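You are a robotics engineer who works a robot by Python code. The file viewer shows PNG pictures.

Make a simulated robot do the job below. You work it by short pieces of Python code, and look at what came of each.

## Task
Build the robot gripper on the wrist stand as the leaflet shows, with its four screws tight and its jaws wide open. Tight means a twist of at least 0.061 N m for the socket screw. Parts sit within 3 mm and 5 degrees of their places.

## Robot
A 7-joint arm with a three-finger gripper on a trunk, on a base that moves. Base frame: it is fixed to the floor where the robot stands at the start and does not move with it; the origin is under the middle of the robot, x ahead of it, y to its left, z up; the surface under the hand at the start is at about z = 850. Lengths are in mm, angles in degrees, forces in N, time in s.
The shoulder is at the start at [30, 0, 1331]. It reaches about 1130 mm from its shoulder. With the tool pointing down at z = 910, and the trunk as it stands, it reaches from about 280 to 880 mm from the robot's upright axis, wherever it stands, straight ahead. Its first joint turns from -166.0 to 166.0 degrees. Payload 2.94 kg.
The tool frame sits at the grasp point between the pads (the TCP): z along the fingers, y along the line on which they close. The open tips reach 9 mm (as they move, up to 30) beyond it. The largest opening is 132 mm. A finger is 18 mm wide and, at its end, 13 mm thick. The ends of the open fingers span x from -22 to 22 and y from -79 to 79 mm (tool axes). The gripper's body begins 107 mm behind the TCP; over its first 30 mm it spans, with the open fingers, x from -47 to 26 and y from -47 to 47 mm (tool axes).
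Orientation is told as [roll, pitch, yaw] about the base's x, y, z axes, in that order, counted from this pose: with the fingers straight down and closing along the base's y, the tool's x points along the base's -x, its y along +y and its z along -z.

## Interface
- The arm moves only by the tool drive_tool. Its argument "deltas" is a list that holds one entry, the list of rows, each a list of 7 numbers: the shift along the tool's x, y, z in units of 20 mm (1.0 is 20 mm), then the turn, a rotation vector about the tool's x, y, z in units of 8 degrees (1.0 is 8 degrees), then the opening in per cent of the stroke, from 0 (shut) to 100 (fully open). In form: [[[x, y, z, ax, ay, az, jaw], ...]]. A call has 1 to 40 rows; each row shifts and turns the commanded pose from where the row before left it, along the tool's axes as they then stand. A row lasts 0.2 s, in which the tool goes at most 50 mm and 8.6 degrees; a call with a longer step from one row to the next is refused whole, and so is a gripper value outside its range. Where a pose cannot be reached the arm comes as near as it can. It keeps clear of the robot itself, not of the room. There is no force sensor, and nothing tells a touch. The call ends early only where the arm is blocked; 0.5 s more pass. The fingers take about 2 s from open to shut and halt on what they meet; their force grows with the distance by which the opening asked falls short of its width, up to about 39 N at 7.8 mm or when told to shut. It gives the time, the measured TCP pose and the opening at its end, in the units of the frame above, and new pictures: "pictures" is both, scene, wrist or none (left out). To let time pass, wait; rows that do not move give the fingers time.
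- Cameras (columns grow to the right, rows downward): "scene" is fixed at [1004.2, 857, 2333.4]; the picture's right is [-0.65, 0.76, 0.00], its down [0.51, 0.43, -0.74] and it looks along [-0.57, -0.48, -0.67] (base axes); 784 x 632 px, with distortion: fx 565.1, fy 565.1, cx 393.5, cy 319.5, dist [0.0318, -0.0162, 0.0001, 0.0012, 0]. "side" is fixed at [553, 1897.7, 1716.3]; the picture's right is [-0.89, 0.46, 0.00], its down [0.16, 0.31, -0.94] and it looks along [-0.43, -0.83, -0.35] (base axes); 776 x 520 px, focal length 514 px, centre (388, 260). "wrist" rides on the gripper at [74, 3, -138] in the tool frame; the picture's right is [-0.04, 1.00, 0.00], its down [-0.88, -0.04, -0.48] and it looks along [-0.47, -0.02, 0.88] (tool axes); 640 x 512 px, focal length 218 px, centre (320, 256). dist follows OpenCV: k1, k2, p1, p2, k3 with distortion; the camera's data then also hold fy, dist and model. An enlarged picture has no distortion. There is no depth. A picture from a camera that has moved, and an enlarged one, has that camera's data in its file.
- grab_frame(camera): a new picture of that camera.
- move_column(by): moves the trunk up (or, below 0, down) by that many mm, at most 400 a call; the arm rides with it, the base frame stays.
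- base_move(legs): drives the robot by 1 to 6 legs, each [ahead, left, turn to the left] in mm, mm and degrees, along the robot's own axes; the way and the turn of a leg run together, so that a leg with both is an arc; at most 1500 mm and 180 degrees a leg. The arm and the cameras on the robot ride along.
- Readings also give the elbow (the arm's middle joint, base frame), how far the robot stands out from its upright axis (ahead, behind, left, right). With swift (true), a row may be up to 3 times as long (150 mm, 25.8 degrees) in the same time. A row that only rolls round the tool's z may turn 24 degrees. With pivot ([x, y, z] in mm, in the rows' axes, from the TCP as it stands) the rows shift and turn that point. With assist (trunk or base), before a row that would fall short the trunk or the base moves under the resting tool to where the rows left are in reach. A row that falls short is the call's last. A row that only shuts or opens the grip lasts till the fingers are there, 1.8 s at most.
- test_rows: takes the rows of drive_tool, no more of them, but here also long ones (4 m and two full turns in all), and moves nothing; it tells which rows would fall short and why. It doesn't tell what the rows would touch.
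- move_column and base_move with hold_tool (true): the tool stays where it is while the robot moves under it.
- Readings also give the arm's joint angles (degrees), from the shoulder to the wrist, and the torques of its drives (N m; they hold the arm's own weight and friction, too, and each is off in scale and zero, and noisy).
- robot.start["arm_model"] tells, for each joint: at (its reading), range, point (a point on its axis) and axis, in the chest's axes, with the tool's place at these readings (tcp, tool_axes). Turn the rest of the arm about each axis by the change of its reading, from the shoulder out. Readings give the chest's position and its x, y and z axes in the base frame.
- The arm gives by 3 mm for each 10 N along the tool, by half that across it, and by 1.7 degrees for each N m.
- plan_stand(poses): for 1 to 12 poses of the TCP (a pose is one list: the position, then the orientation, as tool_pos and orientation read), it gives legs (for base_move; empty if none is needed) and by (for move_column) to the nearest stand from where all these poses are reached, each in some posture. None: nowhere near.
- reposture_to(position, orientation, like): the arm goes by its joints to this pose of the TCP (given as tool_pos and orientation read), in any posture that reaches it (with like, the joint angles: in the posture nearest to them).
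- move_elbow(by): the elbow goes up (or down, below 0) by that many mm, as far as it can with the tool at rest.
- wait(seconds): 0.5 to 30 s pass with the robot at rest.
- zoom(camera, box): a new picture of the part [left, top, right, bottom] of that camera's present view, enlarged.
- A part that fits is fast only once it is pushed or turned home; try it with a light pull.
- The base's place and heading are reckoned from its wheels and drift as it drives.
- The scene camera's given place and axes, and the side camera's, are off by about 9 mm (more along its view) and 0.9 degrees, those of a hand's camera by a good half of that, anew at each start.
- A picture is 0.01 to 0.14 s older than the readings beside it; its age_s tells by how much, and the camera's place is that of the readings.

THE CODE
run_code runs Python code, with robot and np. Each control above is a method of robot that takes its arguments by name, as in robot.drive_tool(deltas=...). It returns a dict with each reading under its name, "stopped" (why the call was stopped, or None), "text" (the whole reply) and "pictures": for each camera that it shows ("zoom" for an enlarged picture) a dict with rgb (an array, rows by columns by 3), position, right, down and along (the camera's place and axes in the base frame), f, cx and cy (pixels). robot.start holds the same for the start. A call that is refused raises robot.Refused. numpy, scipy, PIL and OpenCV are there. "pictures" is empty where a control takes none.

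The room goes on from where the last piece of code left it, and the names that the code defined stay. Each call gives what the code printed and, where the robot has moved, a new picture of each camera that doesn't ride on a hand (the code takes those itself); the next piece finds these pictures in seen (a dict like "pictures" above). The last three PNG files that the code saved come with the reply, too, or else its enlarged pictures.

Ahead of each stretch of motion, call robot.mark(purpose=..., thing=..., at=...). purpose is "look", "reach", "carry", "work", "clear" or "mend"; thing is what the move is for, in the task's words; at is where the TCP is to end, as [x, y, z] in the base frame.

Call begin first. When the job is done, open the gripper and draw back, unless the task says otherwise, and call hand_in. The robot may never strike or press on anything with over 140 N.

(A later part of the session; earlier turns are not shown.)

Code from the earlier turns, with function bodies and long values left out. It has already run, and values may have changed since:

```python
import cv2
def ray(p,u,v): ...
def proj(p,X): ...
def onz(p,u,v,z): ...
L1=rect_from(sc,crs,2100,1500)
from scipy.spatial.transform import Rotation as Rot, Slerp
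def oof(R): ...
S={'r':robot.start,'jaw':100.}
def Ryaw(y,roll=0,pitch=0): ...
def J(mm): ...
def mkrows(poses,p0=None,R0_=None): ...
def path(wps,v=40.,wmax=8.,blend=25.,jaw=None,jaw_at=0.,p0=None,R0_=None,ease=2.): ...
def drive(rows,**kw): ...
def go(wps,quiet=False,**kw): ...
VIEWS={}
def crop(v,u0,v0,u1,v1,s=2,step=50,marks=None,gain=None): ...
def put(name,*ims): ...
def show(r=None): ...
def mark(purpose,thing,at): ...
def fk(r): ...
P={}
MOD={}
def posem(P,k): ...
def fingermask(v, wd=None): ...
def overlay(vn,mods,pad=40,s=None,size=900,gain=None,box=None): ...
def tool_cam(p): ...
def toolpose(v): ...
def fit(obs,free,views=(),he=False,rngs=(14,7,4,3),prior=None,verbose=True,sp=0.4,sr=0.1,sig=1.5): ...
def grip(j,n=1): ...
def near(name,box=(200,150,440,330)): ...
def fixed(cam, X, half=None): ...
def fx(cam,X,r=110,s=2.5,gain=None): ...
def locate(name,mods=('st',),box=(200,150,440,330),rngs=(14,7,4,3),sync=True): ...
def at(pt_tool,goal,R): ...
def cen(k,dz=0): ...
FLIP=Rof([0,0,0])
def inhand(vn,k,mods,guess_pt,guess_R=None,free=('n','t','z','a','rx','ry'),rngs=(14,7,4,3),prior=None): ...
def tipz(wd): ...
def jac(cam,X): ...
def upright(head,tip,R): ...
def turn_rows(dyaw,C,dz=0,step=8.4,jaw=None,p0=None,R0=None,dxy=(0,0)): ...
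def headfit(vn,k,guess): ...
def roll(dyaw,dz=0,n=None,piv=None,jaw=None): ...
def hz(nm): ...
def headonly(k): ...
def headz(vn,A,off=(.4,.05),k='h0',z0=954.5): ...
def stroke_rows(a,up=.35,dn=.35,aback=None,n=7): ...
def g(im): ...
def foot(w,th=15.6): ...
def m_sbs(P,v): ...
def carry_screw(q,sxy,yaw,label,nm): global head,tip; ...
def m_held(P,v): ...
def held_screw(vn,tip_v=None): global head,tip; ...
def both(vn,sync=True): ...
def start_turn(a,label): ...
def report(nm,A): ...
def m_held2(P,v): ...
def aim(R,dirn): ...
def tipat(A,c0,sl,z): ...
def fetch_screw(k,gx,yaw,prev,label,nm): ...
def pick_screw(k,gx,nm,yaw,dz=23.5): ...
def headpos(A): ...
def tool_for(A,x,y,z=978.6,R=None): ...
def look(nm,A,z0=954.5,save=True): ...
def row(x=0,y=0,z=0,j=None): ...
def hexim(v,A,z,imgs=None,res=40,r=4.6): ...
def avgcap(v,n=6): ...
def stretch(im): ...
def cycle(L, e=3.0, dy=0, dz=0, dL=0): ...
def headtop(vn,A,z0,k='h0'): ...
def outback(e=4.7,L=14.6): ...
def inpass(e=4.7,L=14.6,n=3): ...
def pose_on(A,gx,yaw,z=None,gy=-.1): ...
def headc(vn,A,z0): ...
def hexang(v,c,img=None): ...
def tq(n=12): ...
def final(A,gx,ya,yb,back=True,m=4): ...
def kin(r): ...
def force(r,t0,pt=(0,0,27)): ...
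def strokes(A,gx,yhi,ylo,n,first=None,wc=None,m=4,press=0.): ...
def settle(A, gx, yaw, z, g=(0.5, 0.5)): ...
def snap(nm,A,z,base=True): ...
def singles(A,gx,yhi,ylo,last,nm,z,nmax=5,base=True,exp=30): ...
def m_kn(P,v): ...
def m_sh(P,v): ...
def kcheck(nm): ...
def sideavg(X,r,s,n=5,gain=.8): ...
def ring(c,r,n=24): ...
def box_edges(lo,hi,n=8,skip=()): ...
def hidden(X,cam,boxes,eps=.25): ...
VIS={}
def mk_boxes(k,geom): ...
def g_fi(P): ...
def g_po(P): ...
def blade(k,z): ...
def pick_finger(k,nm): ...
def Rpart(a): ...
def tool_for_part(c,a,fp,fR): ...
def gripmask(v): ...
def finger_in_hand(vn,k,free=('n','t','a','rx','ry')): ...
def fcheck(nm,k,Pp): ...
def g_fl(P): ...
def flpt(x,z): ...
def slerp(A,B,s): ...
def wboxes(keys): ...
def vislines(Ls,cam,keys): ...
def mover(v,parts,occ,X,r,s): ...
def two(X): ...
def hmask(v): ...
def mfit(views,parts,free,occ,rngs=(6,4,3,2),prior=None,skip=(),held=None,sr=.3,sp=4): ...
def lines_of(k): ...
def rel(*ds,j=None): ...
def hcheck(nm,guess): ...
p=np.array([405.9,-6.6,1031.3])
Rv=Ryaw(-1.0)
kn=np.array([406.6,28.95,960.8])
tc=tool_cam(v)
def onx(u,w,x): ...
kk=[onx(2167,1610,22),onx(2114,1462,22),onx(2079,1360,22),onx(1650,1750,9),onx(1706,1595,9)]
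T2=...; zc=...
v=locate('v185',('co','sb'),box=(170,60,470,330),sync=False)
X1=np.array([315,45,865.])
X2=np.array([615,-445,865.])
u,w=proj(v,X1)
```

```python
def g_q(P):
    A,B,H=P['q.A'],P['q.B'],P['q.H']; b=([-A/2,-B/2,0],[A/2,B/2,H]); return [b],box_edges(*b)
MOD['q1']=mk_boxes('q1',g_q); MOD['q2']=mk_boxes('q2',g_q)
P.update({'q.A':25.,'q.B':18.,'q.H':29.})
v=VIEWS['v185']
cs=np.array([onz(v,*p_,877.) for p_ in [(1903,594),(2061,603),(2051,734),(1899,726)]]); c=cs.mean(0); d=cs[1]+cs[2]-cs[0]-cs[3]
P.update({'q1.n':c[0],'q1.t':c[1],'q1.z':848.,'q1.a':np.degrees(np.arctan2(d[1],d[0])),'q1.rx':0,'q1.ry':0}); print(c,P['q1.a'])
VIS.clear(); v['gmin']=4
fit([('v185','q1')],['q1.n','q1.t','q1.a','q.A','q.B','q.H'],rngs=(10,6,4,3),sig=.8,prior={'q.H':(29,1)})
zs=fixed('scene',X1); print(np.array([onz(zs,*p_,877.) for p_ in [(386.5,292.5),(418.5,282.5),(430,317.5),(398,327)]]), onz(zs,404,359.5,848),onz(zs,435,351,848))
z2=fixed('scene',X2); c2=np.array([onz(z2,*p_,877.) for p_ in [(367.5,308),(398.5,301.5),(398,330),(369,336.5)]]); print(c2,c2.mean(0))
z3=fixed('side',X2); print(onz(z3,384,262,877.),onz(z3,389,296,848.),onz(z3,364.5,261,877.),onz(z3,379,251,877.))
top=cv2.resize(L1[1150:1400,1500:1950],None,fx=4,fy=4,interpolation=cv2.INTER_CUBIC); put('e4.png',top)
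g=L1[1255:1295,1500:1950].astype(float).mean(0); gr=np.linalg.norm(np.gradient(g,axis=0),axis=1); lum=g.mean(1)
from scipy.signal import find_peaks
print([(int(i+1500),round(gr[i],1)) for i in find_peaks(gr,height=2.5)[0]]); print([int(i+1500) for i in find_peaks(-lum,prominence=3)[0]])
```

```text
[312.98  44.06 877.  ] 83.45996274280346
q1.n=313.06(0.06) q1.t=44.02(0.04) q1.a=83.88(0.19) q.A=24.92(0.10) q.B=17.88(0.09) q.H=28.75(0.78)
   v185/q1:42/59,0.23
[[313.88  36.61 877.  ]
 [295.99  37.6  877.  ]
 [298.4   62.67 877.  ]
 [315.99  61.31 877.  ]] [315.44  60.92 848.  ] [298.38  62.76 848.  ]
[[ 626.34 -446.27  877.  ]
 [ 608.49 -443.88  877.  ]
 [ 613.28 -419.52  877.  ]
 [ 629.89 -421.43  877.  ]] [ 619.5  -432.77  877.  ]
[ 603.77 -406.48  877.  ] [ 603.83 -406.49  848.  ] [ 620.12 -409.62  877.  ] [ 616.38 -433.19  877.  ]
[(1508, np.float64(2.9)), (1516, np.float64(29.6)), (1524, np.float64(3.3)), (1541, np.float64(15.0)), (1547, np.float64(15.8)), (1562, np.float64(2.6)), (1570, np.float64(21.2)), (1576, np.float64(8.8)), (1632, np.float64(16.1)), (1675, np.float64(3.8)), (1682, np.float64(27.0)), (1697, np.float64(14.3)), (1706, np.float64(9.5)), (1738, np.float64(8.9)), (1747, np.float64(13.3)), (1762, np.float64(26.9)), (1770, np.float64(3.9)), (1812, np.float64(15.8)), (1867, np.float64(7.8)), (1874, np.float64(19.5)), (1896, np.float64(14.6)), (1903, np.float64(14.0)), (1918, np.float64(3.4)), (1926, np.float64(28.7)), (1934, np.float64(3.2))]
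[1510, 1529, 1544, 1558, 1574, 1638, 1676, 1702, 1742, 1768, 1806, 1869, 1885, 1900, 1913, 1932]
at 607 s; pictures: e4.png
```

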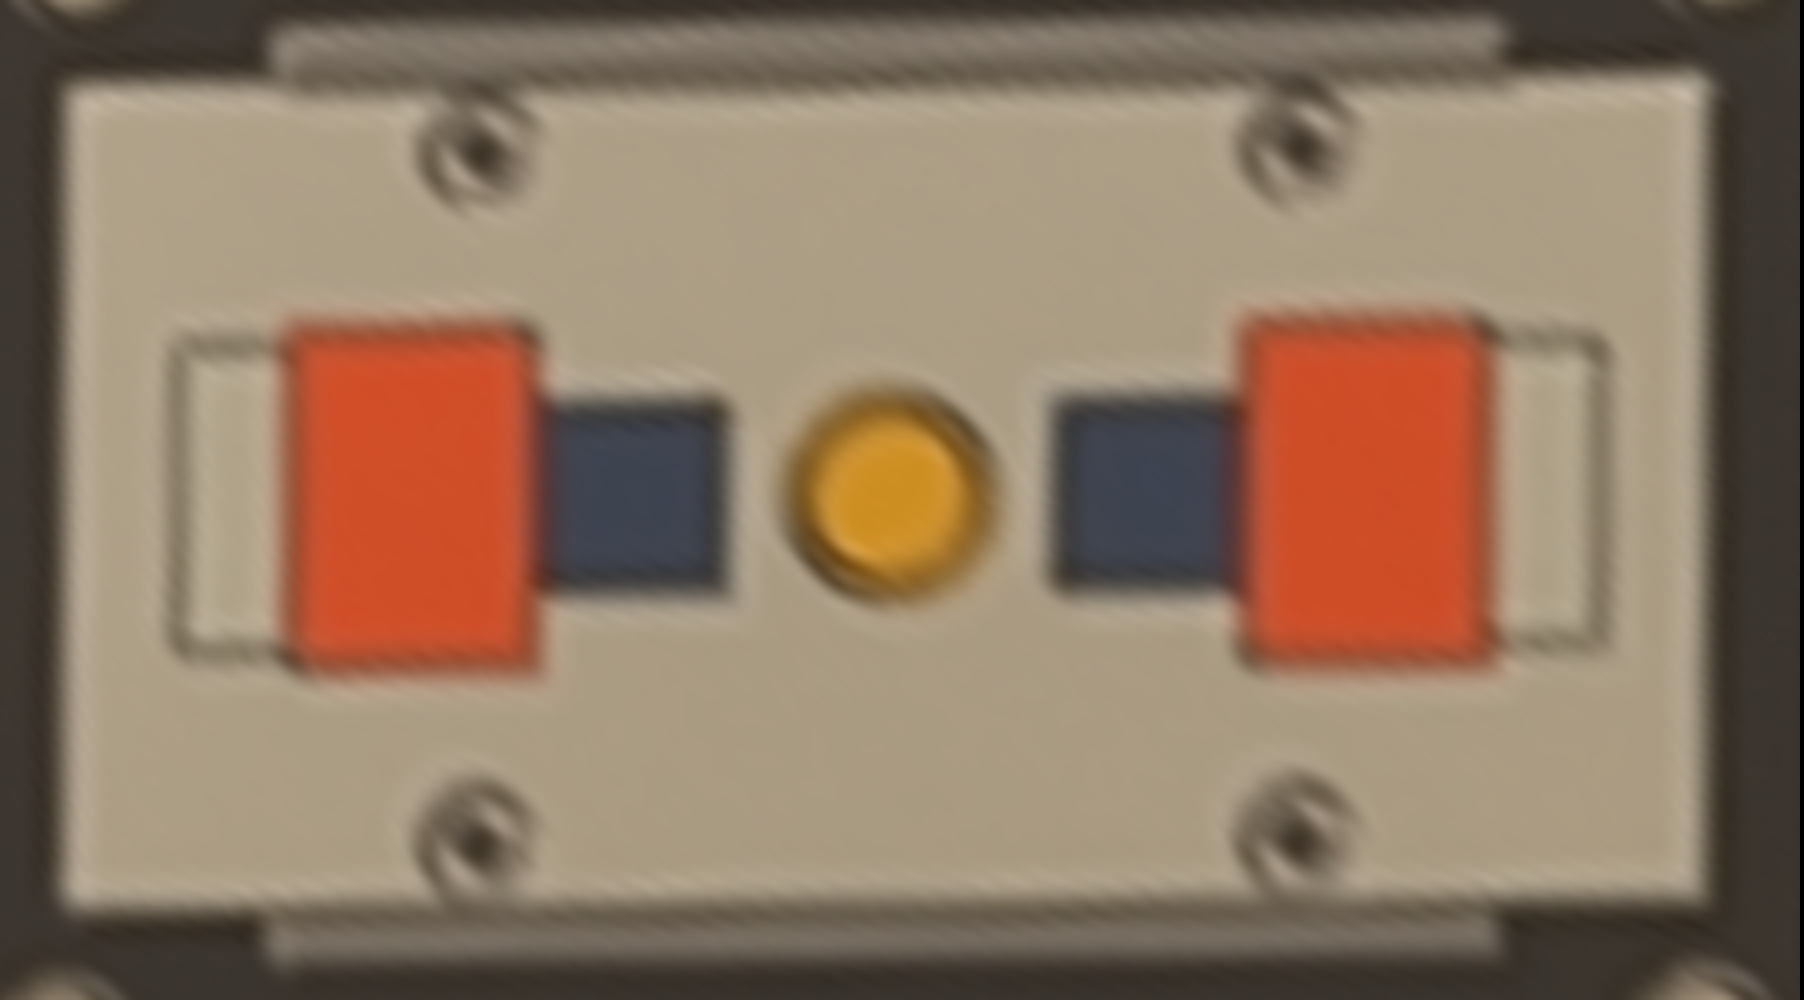

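```python
mark('reach','red pad',[313,44,888])
p=np.array([kn[0],kn[1]+.2,zc-12]); S['p']=p; S['R']=Rv
Rq=Ryaw(P['q1.a']-180); h=np.array([P['q1.n'],P['q1.t'],922.])
poses=path([(p+[0,0,32],Rv,16),(np.array([352,30,1020.]),Rv,28),(h+[0,0,45],Ryaw(-70),25),(h,Rq,14)],blend=18,jaw=J(32),jaw_at=.42)
print([(q.round(0).tolist(),round(j)) for q,_,j in poses]); t=robot.test_rows(deltas=[mkrows(poses)]); print(t['text'])
if 'every row' in t['text']:
    drive(mkrows(poses)); show()
    v=near('v186',(220,150,420,310)); fingermask(v); v['gmin']=4; VIS.clear()
    fit([('v186','q1')],['q1.n','q1.t','q1.a'],rngs=(20,12,6,4,3),sig=.8)
    put('f1.png',overlay('v186',['q1'],pad=160,size=800))
```

```text
[([407.0, 29.0, 982.0], 0), ([407.0, 29.0, 994.0], 0), ([402.0, 29.0, 1007.0], 0), ([380.0, 30.0, 1015.0], 0), ([354.0, 31.0, 1016.0], 0), ([348.0, 32.0, 1013.0], 0), ([343.0, 33.0, 1008.0], 0), ([339.0, 35.0, 1002.0], 24), ([334.0, 36.0, 996.0], 24), ([330.0, 38.0, 990.0], 24), ([325.0, 40.0, 984.0], 24), ([321.0, 41.0, 977.0], 24), ([317.0, 42.0, 971.0], 24), ([315.0, 43.0, 962.0], 24), ([313.0, 44.0, 949.0], 24), ([313.0, 44.0, 936.0], 24), ([313.0, 44.0, 925.0], 24), ([313.0, 44.0, 922.0], 24)]
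every row is in reach
t 610.9 B [313.3  44.3 920.6] ori [ -0.    0.1 -96.4] w 31.6 stop None q [18.3, -22.3, 96.2, 91.6, 0.6, 14.2, 101.8] tq [2.54, -15.92, -18.21, -5.8, -0.04, -0.37, -0.19]
q1.n=313.28(0.03) q1.t=44.46(0.04) q1.a=83.94(0.17)
   v186/q1:57/61,0.41
at 611 s; pictures: scene, side, f1.png
```

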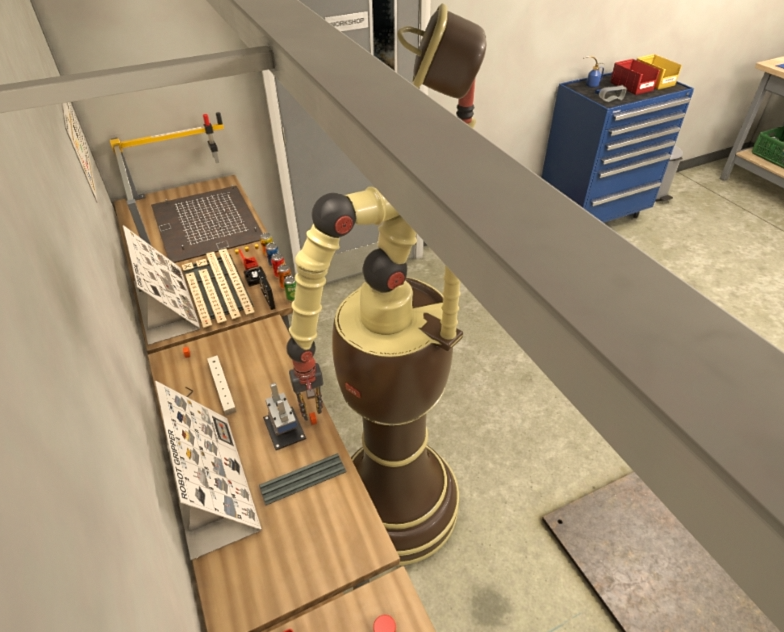

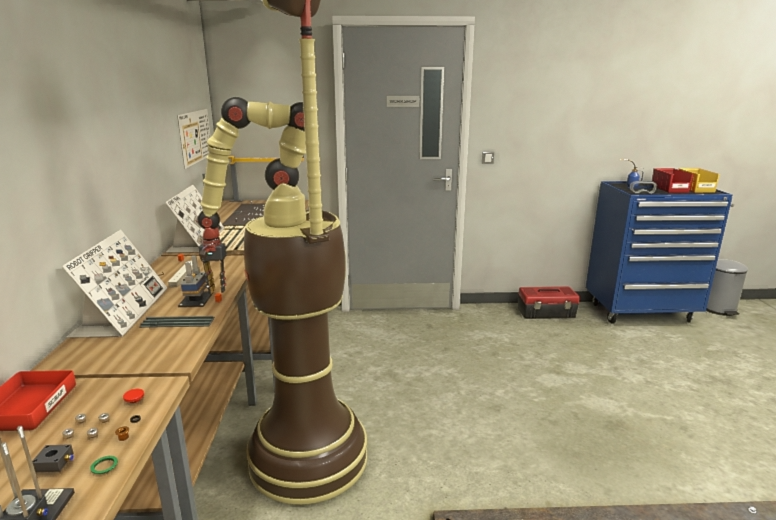

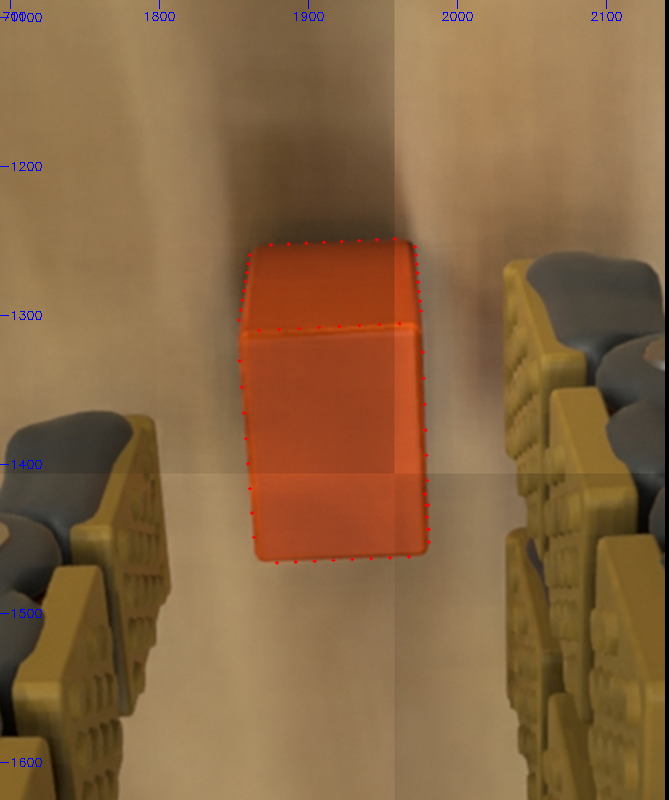

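```python
def pick_pad(k,nm,Rq):
    tg=at([0,-.1,10.5],cen(k)+[0,0,P['q.H']],Rq)
    go([(tg+[0,0,12],Rq,16),(tg,Rq,8)],v=16,jaw=J(26),jaw_at=.3)
    v=near(nm+'a',(220,150,420,310)); fingermask(v); v['gmin']=4; VIS.clear()
    fit([(nm+'a',k)],[k+'.n',k+'.t',k+'.a'],rngs=(14,8,4,3),sig=.8)
    tp,tR=toolpose(v); q=tR.T@(cen(k)-tp); print('pad bottom in tool',q)
    if abs(q[1]+.1)>1.2 or abs(q[0])>1.5: drive([row(q[0],q[1]+.1)])
    grip(0)
    v=near(nm+'b',(220,150,420,310)); v['mask'][:]=0; v['gmin']=4; VIS.clear()
    tp,tR=toolpose(v); R,c=posem(P,k)
    return inhand(nm+'b',k,[k],tR.T@(c-tp),tR.T@R,free=('n','t','z','a','rx','ry'),rngs=(12,8,4,3),prior={'rx':.5,'ry':.5,'z':.5})
fp,fR=pick_pad('q1','v187',Ryaw(P['q1.a']-180))
put('f2.png',overlay('v187b',['q1'],pad=120,size=800))
```

```text
t 612.4 B [311.4  44.4 888.1] ori [ -0.1   0.  -95.9] w 26.0 stop None q [18.3, -14.0, 96.3, 87.9, 0.4, 9.8, 101.5] tq [2.69, -16.43, -17.24, -4.85, 0.1, -0.15, -0.14]
  err [-1.95 -0.06  0.85] rows 5
q1.n=312.51(0.02) q1.t=44.36(0.03) q1.a=83.71(0.16)
   v187a/q1:56/56,0.22
pad bottom in tool [ 0.09  1.15 40.1 ]
t 614.0 B [313.7  44.1 886.9] ori [ -0.2  -0.1 -95.9] w 18.0 stop None q [18.2, -13.7, 96.3, 87.5, 0.2, 9.9, 101.8] tq [2.75, -16.39, -17.86, -5.08, 0.04, -0.22, -0.16]
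q1.n=313.10(0.07) q1.t=43.83(0.11) q1.z=847.02(0.24) q1.a=83.08(0.16) q1.rx=-0.10(0.16) q1.ry=-0.54(0.17)
   v187b/q1:42/61,0.70
in hand [-0.28 -0.47 39.88] [ -0.29  -0.65 178.98]
at 614 s; pictures: scene, side, f2.png
```

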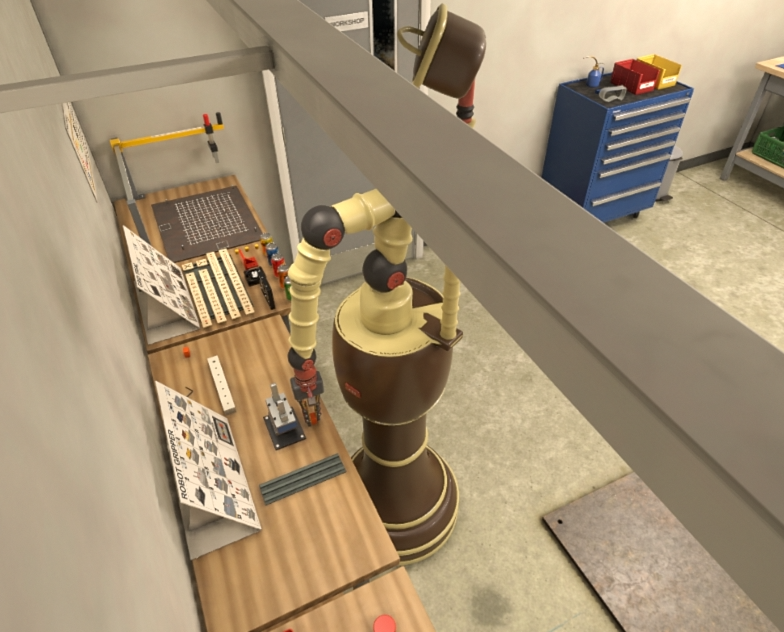

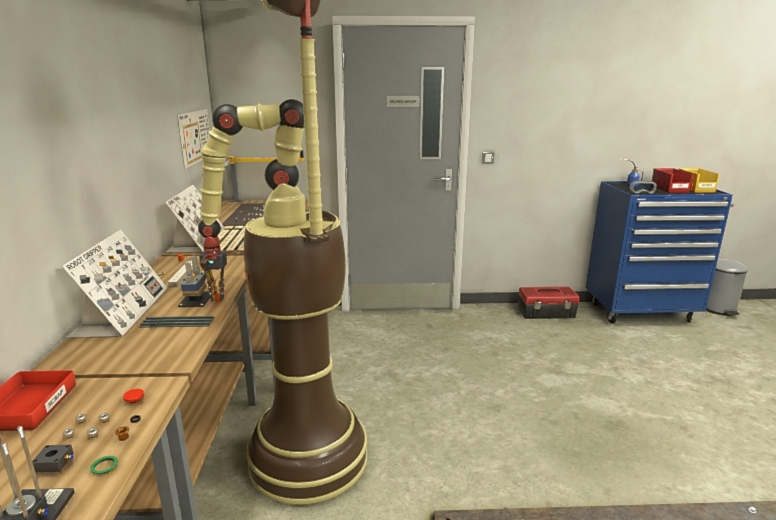

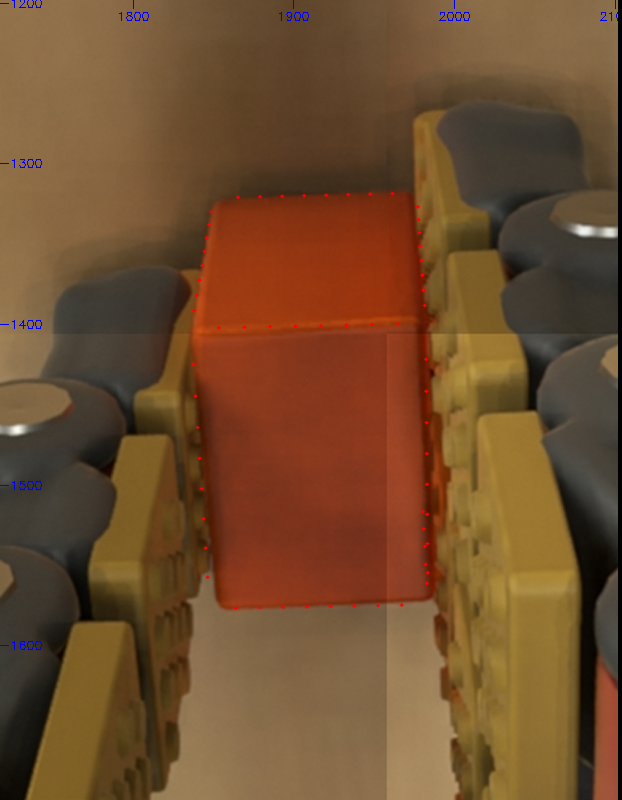

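```python
Rl=Ryaw(-77)@Rot.from_euler('y',55,degrees=True).as_matrix(); print(Rl[:,2])
p=S['p'].copy(); pl=np.array([330,50,1040.])
wps=[(p+[0,0,35],S['R'],18),(pl,Rl,30)]
t=robot.test_rows(deltas=[mkrows(path(wps,blend=18))]); print(t['text'])
if 'every row' in t['text']:
    mark('look','red pad',pl); go(wps,blend=18)
    X=S['p']+S['R']@fp
    zq=fixed('side',X); u,w=proj(zq,X); put('f3.png',crop(zq,u-35,w-30,u+45,w+50,10),fx('scene',X,50,8))
```

```text
[-0.18  0.8  -0.57]
every row is in reach
t 617.6 B [ 329.6   46.9 1039.8] ori [  0.4  54.7 -76.9] w 18.0 stop None q [51.3, -10.9, 93.7, 73.2, 41.6, 71.5, 18.8] tq [2.53, -20.03, -18.98, -6.66, 0.77, 1.63, -0.19]
  err [-0.39 -3.11 -0.2 ] rows 12
at 618 s; pictures: scene, side, f3.png
```

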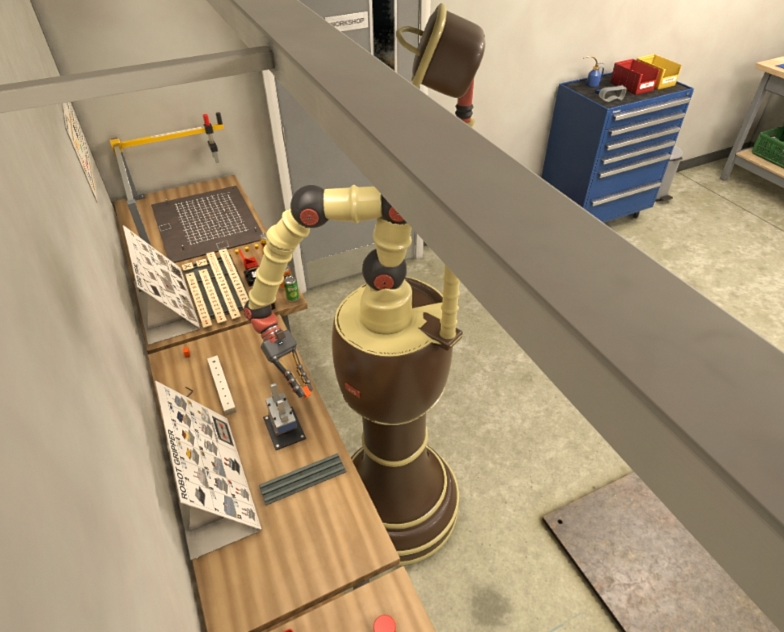

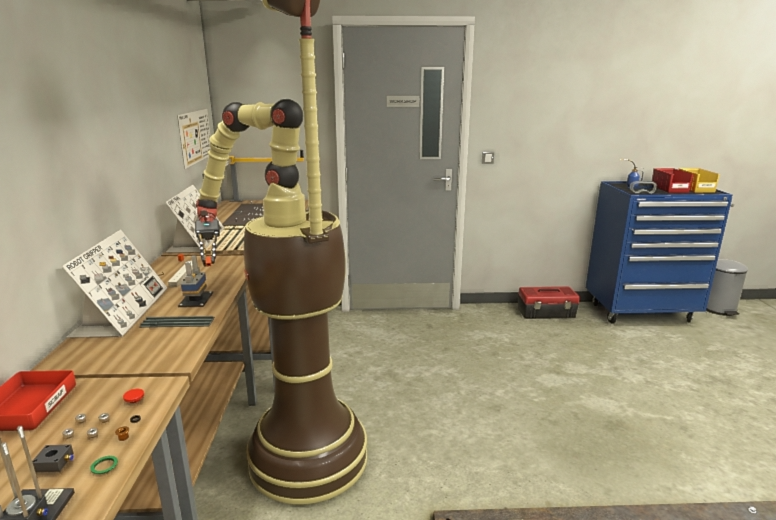

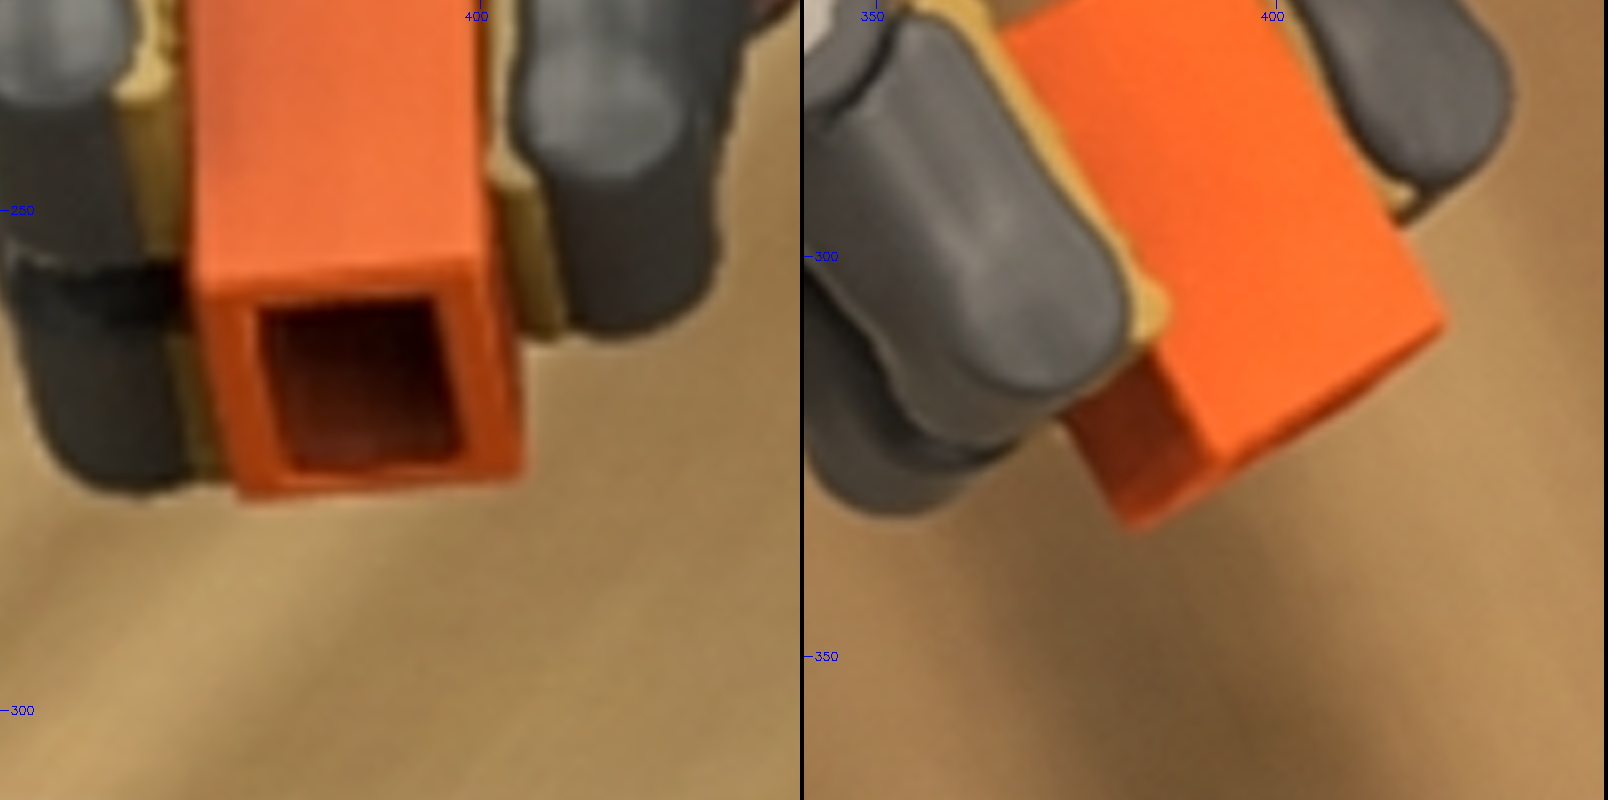

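```python
ims=[fixed('side',X)['rgb'].astype(float) for _ in range(4)]; av=np.mean(ims,0)
zq2=dict(zq); zq2['rgb']=av.astype(np.uint8)
u0,w0=int(u-35),int(w-30)
# rectify the end face by its four corners (from the 10x crop)
cor=np.array([[203,281],[478,259],[524,477],[240,502]])/10+[u0,w0]-.5
Hm=cv2.getPerspectiveTransform(np.float32([[100,100],[458,100],[458,598],[100,598]]),np.float32(cor))
rect_=cv2.warpPerspective(av.astype(np.float32),Hm,(560,700),flags=cv2.INTER_CUBIC|cv2.WARP_INVERSE_MAP)
for a_,b_ in((190,300),(300,420),(420,520)):
    pr=rect_[a_:b_].mean(0); gR=np.gradient(pr[:,0]); gc=np.gradient(pr[:,0]-pr[:,1])
    print(a_,'R',[(round((i-100)/20,2),round(gR[i],1)) for i in find_peaks(np.abs(gR),height=.8,distance=15)[0]],'R-G',[(round((i-100)/20,2),round(gc[i],1)) for i in find_peaks(np.abs(gc),height=.8,distance=15)[0]])
put('f4.png',np.clip(rect_*1.2,0,255).astype(np.uint8),crop(zq2,u0,w0,u0+80,w0+80,9))
```

```text
190 R [(np.float64(-2.6), np.float32(1.3)), (np.float64(-0.45), np.float32(3.6)), (np.float64(2.15), np.float32(1.1)), (np.float64(3.15), np.float32(-5.5)), (np.float64(4.85), np.float32(-1.0)), (np.float64(14.8), np.float32(4.6)), (np.float64(17.4), np.float32(1.0)), (np.float64(18.4), np.float32(-3.3)), (np.float64(19.65), np.float32(-2.3)), (np.float64(22.05), np.float32(0.9))] R-G [(np.float64(-0.55), np.float32(2.1)), (np.float64(3.25), np.float32(-1.8)), (np.float64(14.85), np.float32(1.7)), (np.float64(18.95), np.float32(-1.6))]
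300 R [(np.float64(-2.5), np.float32(1.8)), (np.float64(-0.35), np.float32(3.3)), (np.float64(3.15), np.float32(-3.9)), (np.float64(14.85), np.float32(4.7)), (np.float64(18.25), np.float32(-2.8)), (np.float64(19.55), np.float32(3.0)), (np.float64(20.55), np.float32(-1.1))] R-G [(np.float64(-0.4), np.float32(2.1)), (np.float64(3.35), np.float32(-1.5)), (np.float64(14.75), np.float32(1.8)), (np.float64(19.05), np.float32(-1.6))]
420 R [(np.float64(-2.4), np.float32(2.0)), (np.float64(-0.2), np.float32(3.1)), (np.float64(3.3), np.float32(-3.0)), (np.float64(14.9), np.float32(3.9)), (np.float64(18.05), np.float32(-1.6)), (np.float64(19.05), np.float32(2.6)), (np.float64(19.9), np.float32(-1.1))] R-G [(np.float64(-0.3), np.float32(2.1)), (np.float64(3.45), np.float32(-1.2)), (np.float64(14.9), np.float32(1.5)), (np.float64(18.75), np.float32(-1.8))]
at 618 s; pictures: f4.png
```

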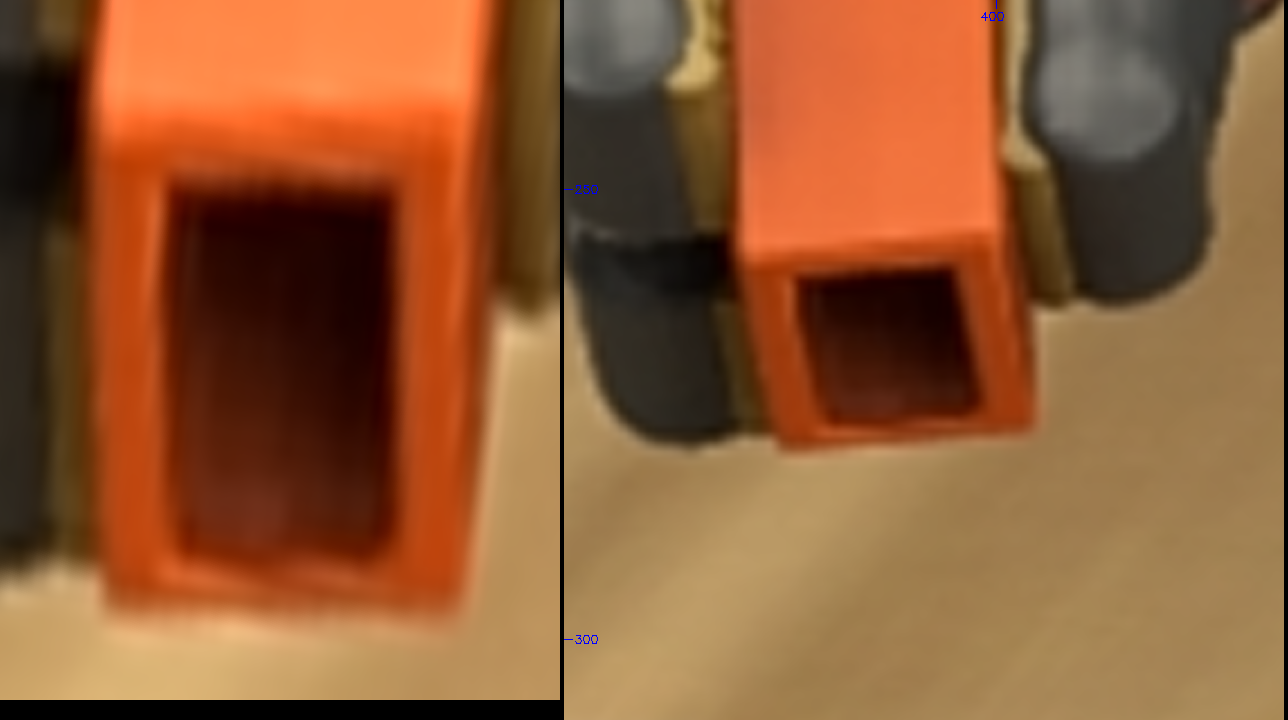

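```python
fR=FLIP@Rpart(180); fp=np.array([-.2,-.15,39.9])
bt=blade('f2',77.8); print(bt)
tg,Rg=tool_for_part([bt[0],bt[1],bt[2]+8],178.8,fp,fR); print(tg,oof(Rg))
mark('carry','red pad',tg-[0,0,33])
go([(np.array([372,15,1086.]),slerp(S['R'],Rg,.6),25),(tg+[0,0,12],Rg,20),(tg,Rg,10)],blend=20)
T1=np.array(S['r']['joint torques'])
def redview(nm):
    v=VIEWS[nm]; w=dict(v); im=v['rgb']; out=np.zeros_like(im); sl=(slice(1100,1800),slice(1650,2200))
    f=im[sl].astype(np.float32); rr=np.clip((np.log((f[...,0]+8)/(f[...,1]+8))-.25)/.55,0,1)
    out[sl]=np.stack([rr*200,rr*f[...,0],rr*0],-1).astype(np.uint8); w['rgb']=out; w['mask']=np.zeros_like(v['mask']); w['gmin']=3; VIEWS[nm+'r']=w; return w
def qcheck(nm,k,f,free=('n','t','a')):
    print('F',force(S['r'],T1,fp)[0].round(1))
    v=locate(nm,('co','sb'),box=(170,110,470,330)); v['gmin']=4; VIS.clear()
    m0=v['mask'].copy(); cv2.rectangle(v['mask'],(1825//8,1310//8),(2000//8,1600//8),1,-1)
    fit([(nm,f)],[f+'.n',f+'.t'],rngs=(8,5,3),sig=.8); v['mask']=m0
    redview(nm); VIS.clear(); a,b=inhand(nm+'r',k,[k],fp,fR,free=free,rngs=(8,5,3),prior={'rx':.3,'ry':.3,'z':.3})
    print('pad bottom vs blade top',cen(k)-blade(f,77.8),[round(float(P[k+'.'+x]),2) for x in ('a','rx','ry')],P[f+'.a'].__round__(2))
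    put('g'+nm[-1]+'.png',overlay(nm,[k,f],pad=60,size=700),fx('side',blade(f,70),55,6)); return a,b
fp,fR=qcheck('v188','q1','f2',free=('n','t','z','a','rx','ry'))
```

```text
[ 405.92   -6.64 1025.82]
[ 405.73   -6.48 1073.72] [ 0.   0.  -1.2]
t 621.1 B [ 405.2   -3.5 1074.5] ori [ 0.2  0.1 -1.1] w 18.0 stop None q [27.0, -36.3, 90.7, 84.5, 0.4, 41.0, -1.8] tq [2.37, -15.76, -22.03, -10.73, 0.14, -0.13, -0.2]
  err [-0.5   3.03  0.78] rows 15
F [0. 0. 0.]
v188 tool [ 407.22   -2.56 1074.81] [ 0.26  0.2  -1.17] corr [ 0.06  0.1  -0.07  2.    0.89  0.31] ['co 95 pts 0.29', 'sb 61 pts 0.27']
f2.n=405.44(0.05) f2.t=-12.38(0.03)
   v188/f2:56/115,0.56
q1.n=407.72(0.09) q1.t=-2.69(0.09) q1.z=1034.67(0.17) q1.a=179.44(0.15) q1.rx=-0.14(0.18) q1.ry=-0.15(0.12)
   v188r/q1:49/59,0.32
in hand [-0.65 -0.3  40.14] [   0.12    0.05 -179.38]
pad bottom vs blade top [1.61 3.38 8.85] [179.44, -0.14, -0.15] 88.44
at 621 s; pictures: scene, side, g8.png
```

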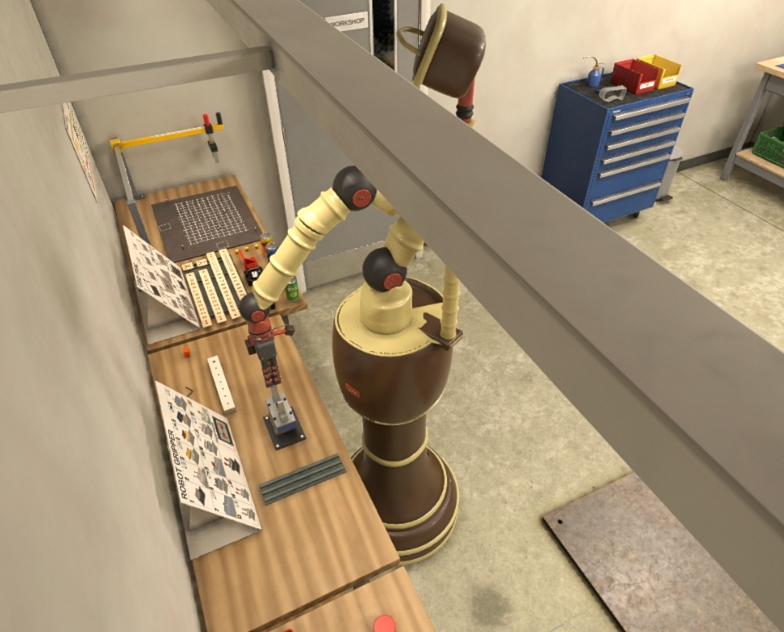

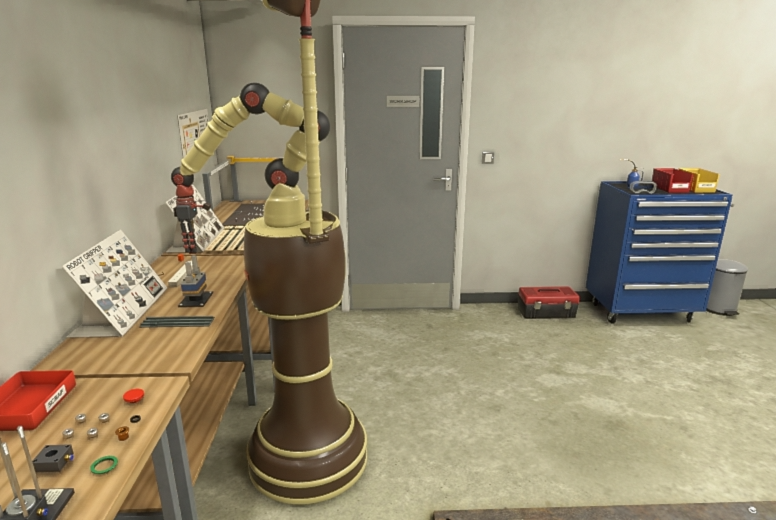

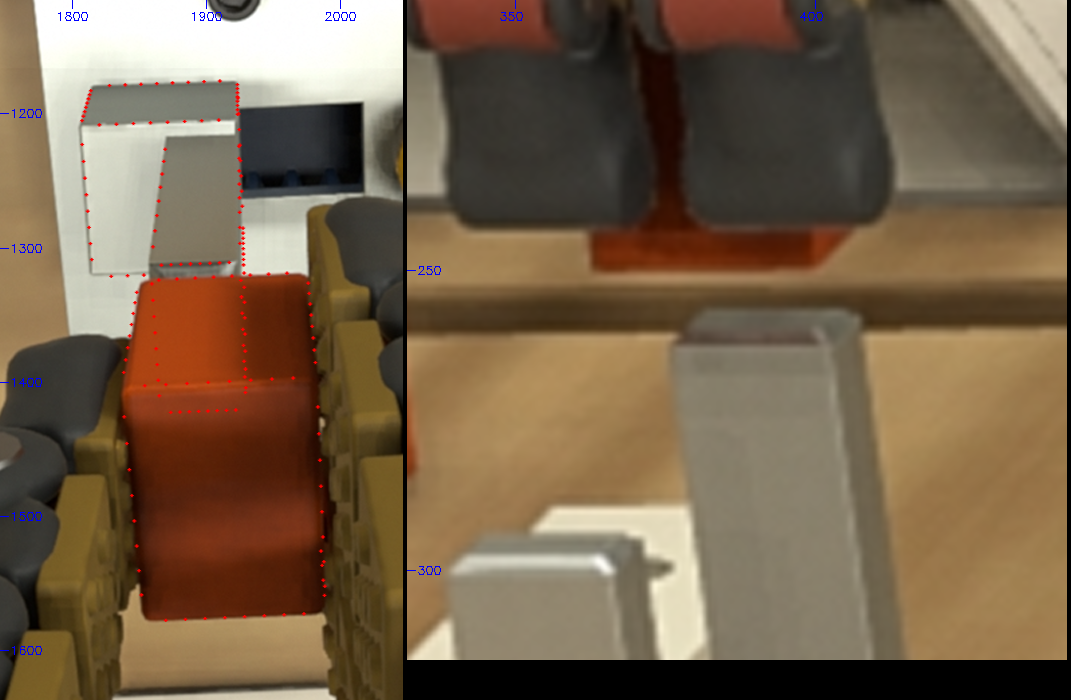

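```python
v=VIEWS['v188']; m0=v['mask'].copy(); cv2.rectangle(v['mask'],(1825//8,1320//8),(2000//8,1600//8),1,-1); VIS.clear()
fit([('v188','f2')],['f2.n','f2.t','f2.a','f2.rx','f2.ry'],rngs=(6,4,3),sig=.8,prior={'f2.rx':(0,.3),'f2.ry':(0,.3),'f2.a':(88.7,.3)}); v['mask']=m0
bt=blade('f2',77.8); print(bt)
tg,Rg=tool_for_part([bt[0],bt[1],bt[2]+2.],P['f2.a']+90,fp,fR)
go([(tg,Rg,5)],ease=1)
a,b=qcheck('v189','q1','f2')
```

```text
f2.n=405.45(0.05) f2.t=-12.40(0.04) f2.a=88.20(0.19) f2.rx=0.21(0.05) f2.ry=0.05(0.08)
   v188/f2:72/115,0.44
[ 405.92   -6.35 1025.84]
t 622.1 B [ 403.4   -6.4 1066.8] ori [ 0.1 -0.2 -2.2] w 18.0 stop None q [27.3, -36.0, 91.3, 84.6, 0.1, 39.8, -0.9] tq [2.63, -16.05, -22.57, -10.79, -0.02, -0.22, -0.11]
  err [-1.96 -0.27 -1.18] rows 3
F [ 0.2 -0.8  0.6]
v189 tool [ 404.98   -5.88 1067.39] [ 0.03 -0.12 -2.21] corr [-0.07  0.09 -0.01  1.62  0.5   0.59] ['co 96 pts 0.27', 'sb 59 pts 0.20']
f2.n=405.46(0.05) f2.t=-12.40(0.03)
   v189/f2:58/115,0.46
q1.n=405.71(0.02) q1.t=-6.17(0.02) q1.a=178.43(0.14)
   v189r/q1:50/60,0.35
in hand [-0.66 -0.29 40.14] [   0.12    0.05 -179.36]
pad bottom vs blade top [-0.22  0.18  1.42] [178.43, 0.09, 0.17] 88.2
at 622 s; pictures: scene, side, g9.png
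```

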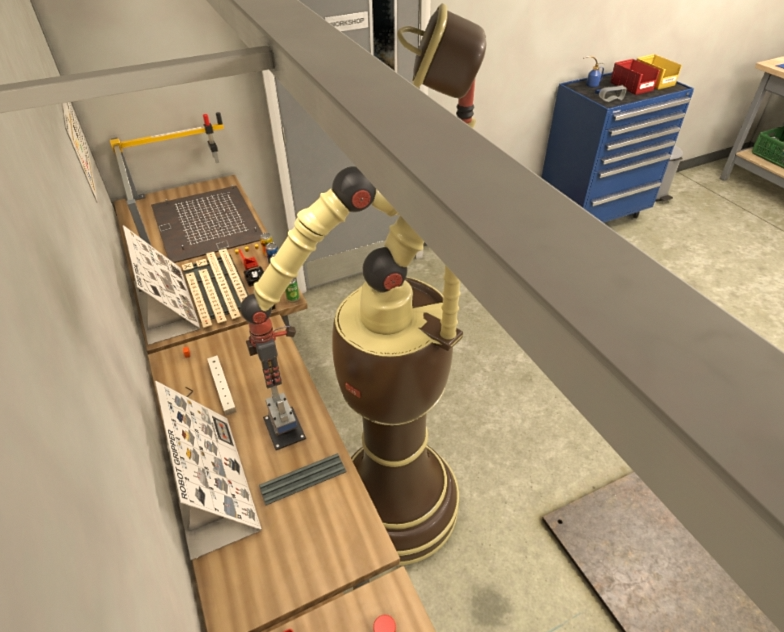

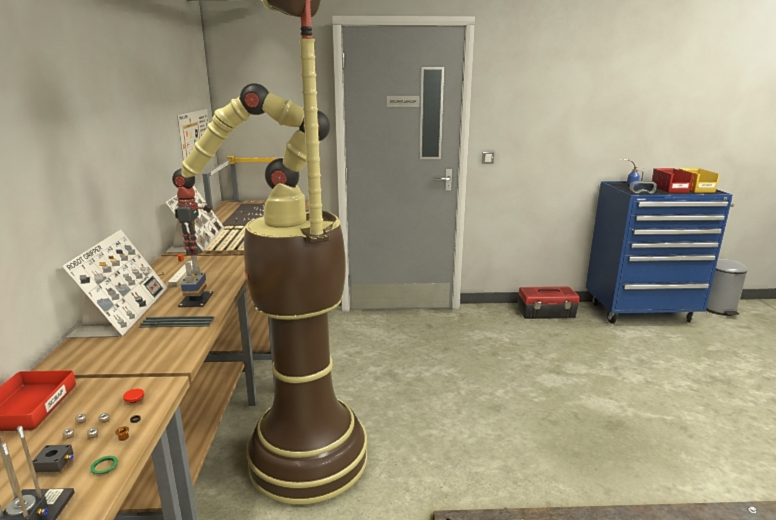

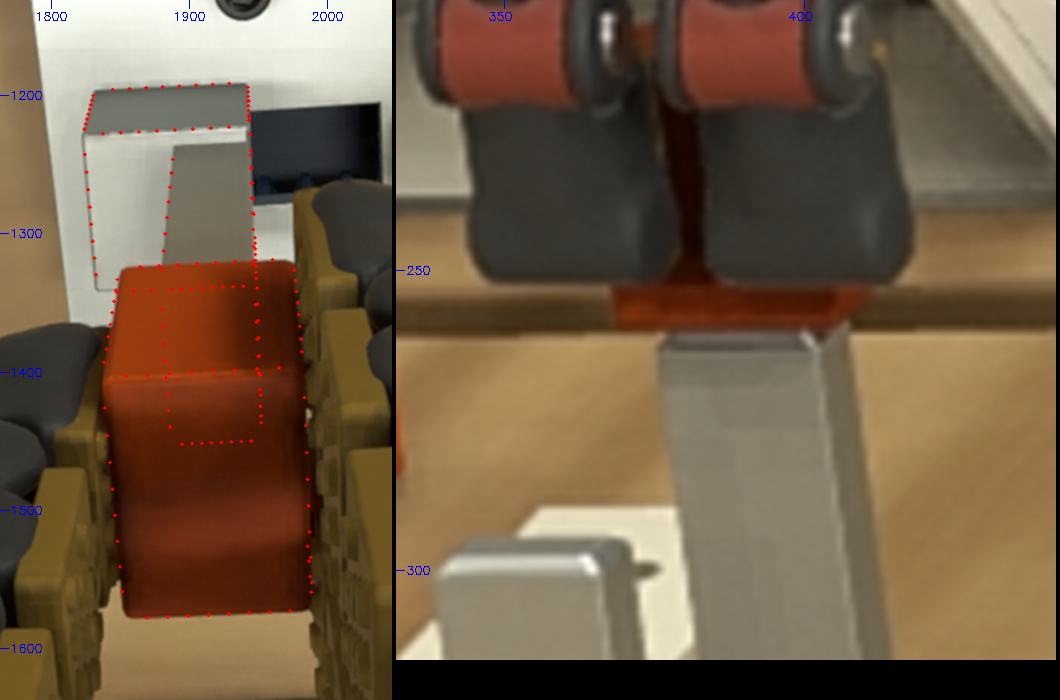

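```python
mark('work','red pad',[405,-6,1040])
rel([.2,-.2,-3],[0,0,-5]); F=force(S['r'],T1,fp)[0]; print('F',F.round(1))
if abs(F[2])<6: rel([0,0,-8],[0,0,-8],[0,0,-3])
a,b=qcheck('v190','q1','f2')
```

```text
F [-0.1 -0.5  0.3]
F [-0.  -0.3 -0.9]
v190 tool [ 404.93   -6.7  1041.02] [ 0.06 -0.14 -2.2 ] corr [-0.04  0.06  0.    2.23  0.41  0.32] ['co 83 pts 0.36', 'sb 62 pts 0.22']
f2.n=405.38(0.04) f2.t=-12.47(0.03)
   v190/f2:44/115,0.38
q1.n=405.68(0.02) q1.t=-7.00(0.02) q1.a=178.48(0.14)
   v190r/q1:51/60,0.33
in hand [-0.66 -0.31 40.14] [   0.12    0.05 -179.33]
pad bottom vs blade top [ -0.17  -0.58 -24.96] [178.48, 0.07, 0.19] 88.2
at 625 s; pictures: scene, side, g0.png
```

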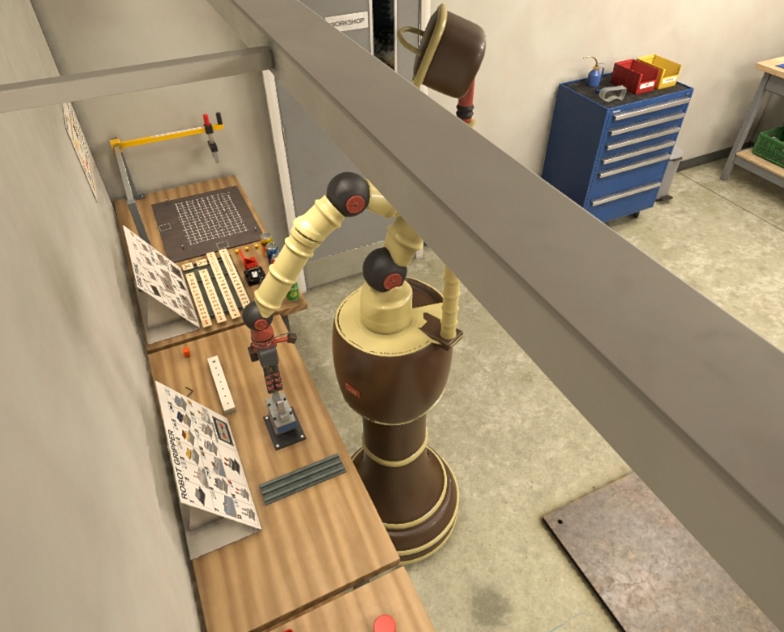

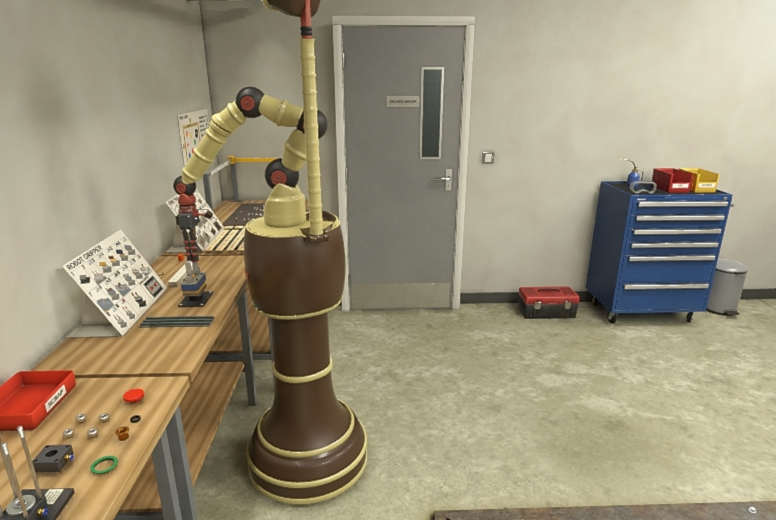

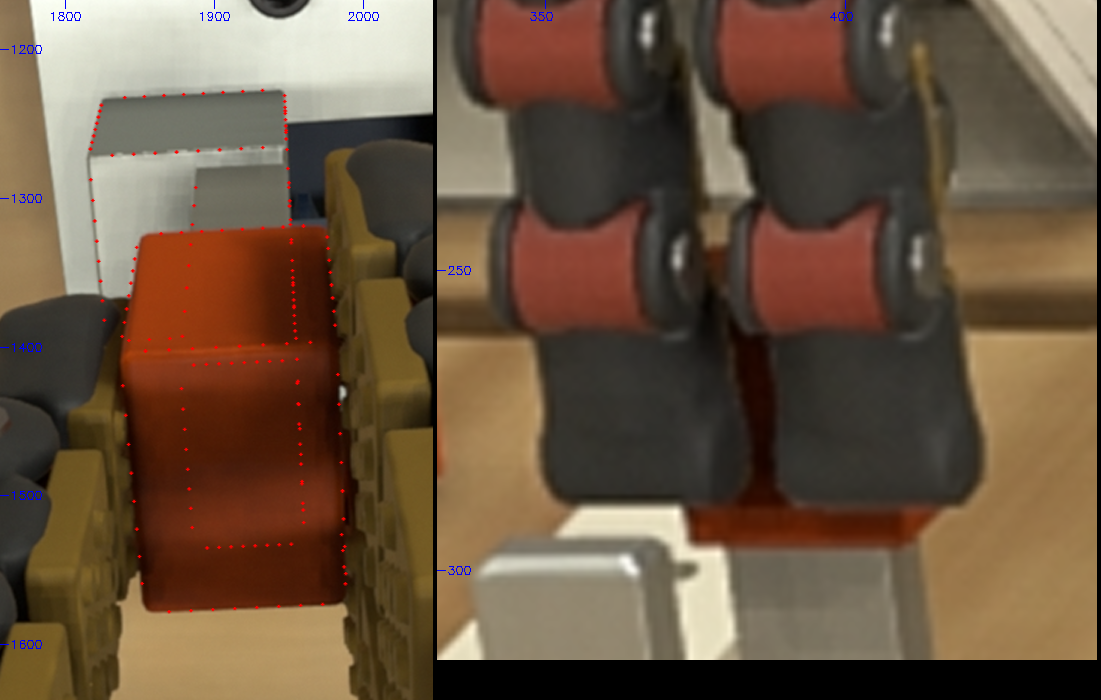

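```python
rel([0,0,-5],[0,0,-5]); a,b=qcheck('v191','q1','f2'); zs_=cen('q1')[2]
over=zs_-(1025.84+1.42-37)   # commanded overtravel
print('overtravel',over)
rel([0,0,over],[0,0,1.8]); a,b=qcheck('v192','q1','f2')
```

```text
F [  2.1  -0.7 -18.3]
v191 tool [ 405.45   -6.63 1038.99] [ 0.04 -0.27 -2.22] corr [-0.06  0.13  0.08  1.08  1.27  0.69] ['co 83 pts 0.30', 'sb 61 pts 0.20']
f2.n=405.39(0.05) f2.t=-12.48(0.03)
   v191/f2:43/115,0.53
q1.n=406.29(0.02) q1.t=-6.95(0.03) q1.a=178.41(0.15)
   v191r/q1:51/60,0.39
in hand [-0.66 -0.31 40.14] [   0.12    0.05 -179.36]
pad bottom vs blade top [  0.42  -0.52 -26.99] [178.41, 0.09, 0.32] 88.2
overtravel 8.595421010499308
F [-0.  -0.4 -0.3]
v192 tool [ 404.88   -6.48 1040.73] [ 0.04 -0.14 -2.22] corr [-0.06 -0.03  0.08  1.77  0.56  0.73] ['co 84 pts 0.36', 'sb 63 pts 0.23']
f2.n=405.33(0.04) f2.t=-12.43(0.03)
   v192/f2:43/115,0.38
q1.n=405.62(0.02) q1.t=-6.80(0.03) q1.a=178.45(0.14)
   v192r/q1:51/60,0.30
in hand [-0.65 -0.32 40.14] [   0.12    0.05 -179.34]
pad bottom vs blade top [ -0.18  -0.42 -25.25] [178.45, 0.08, 0.19] 88.2
at 626 s; pictures: scene, side, g1.png, g2.png
```

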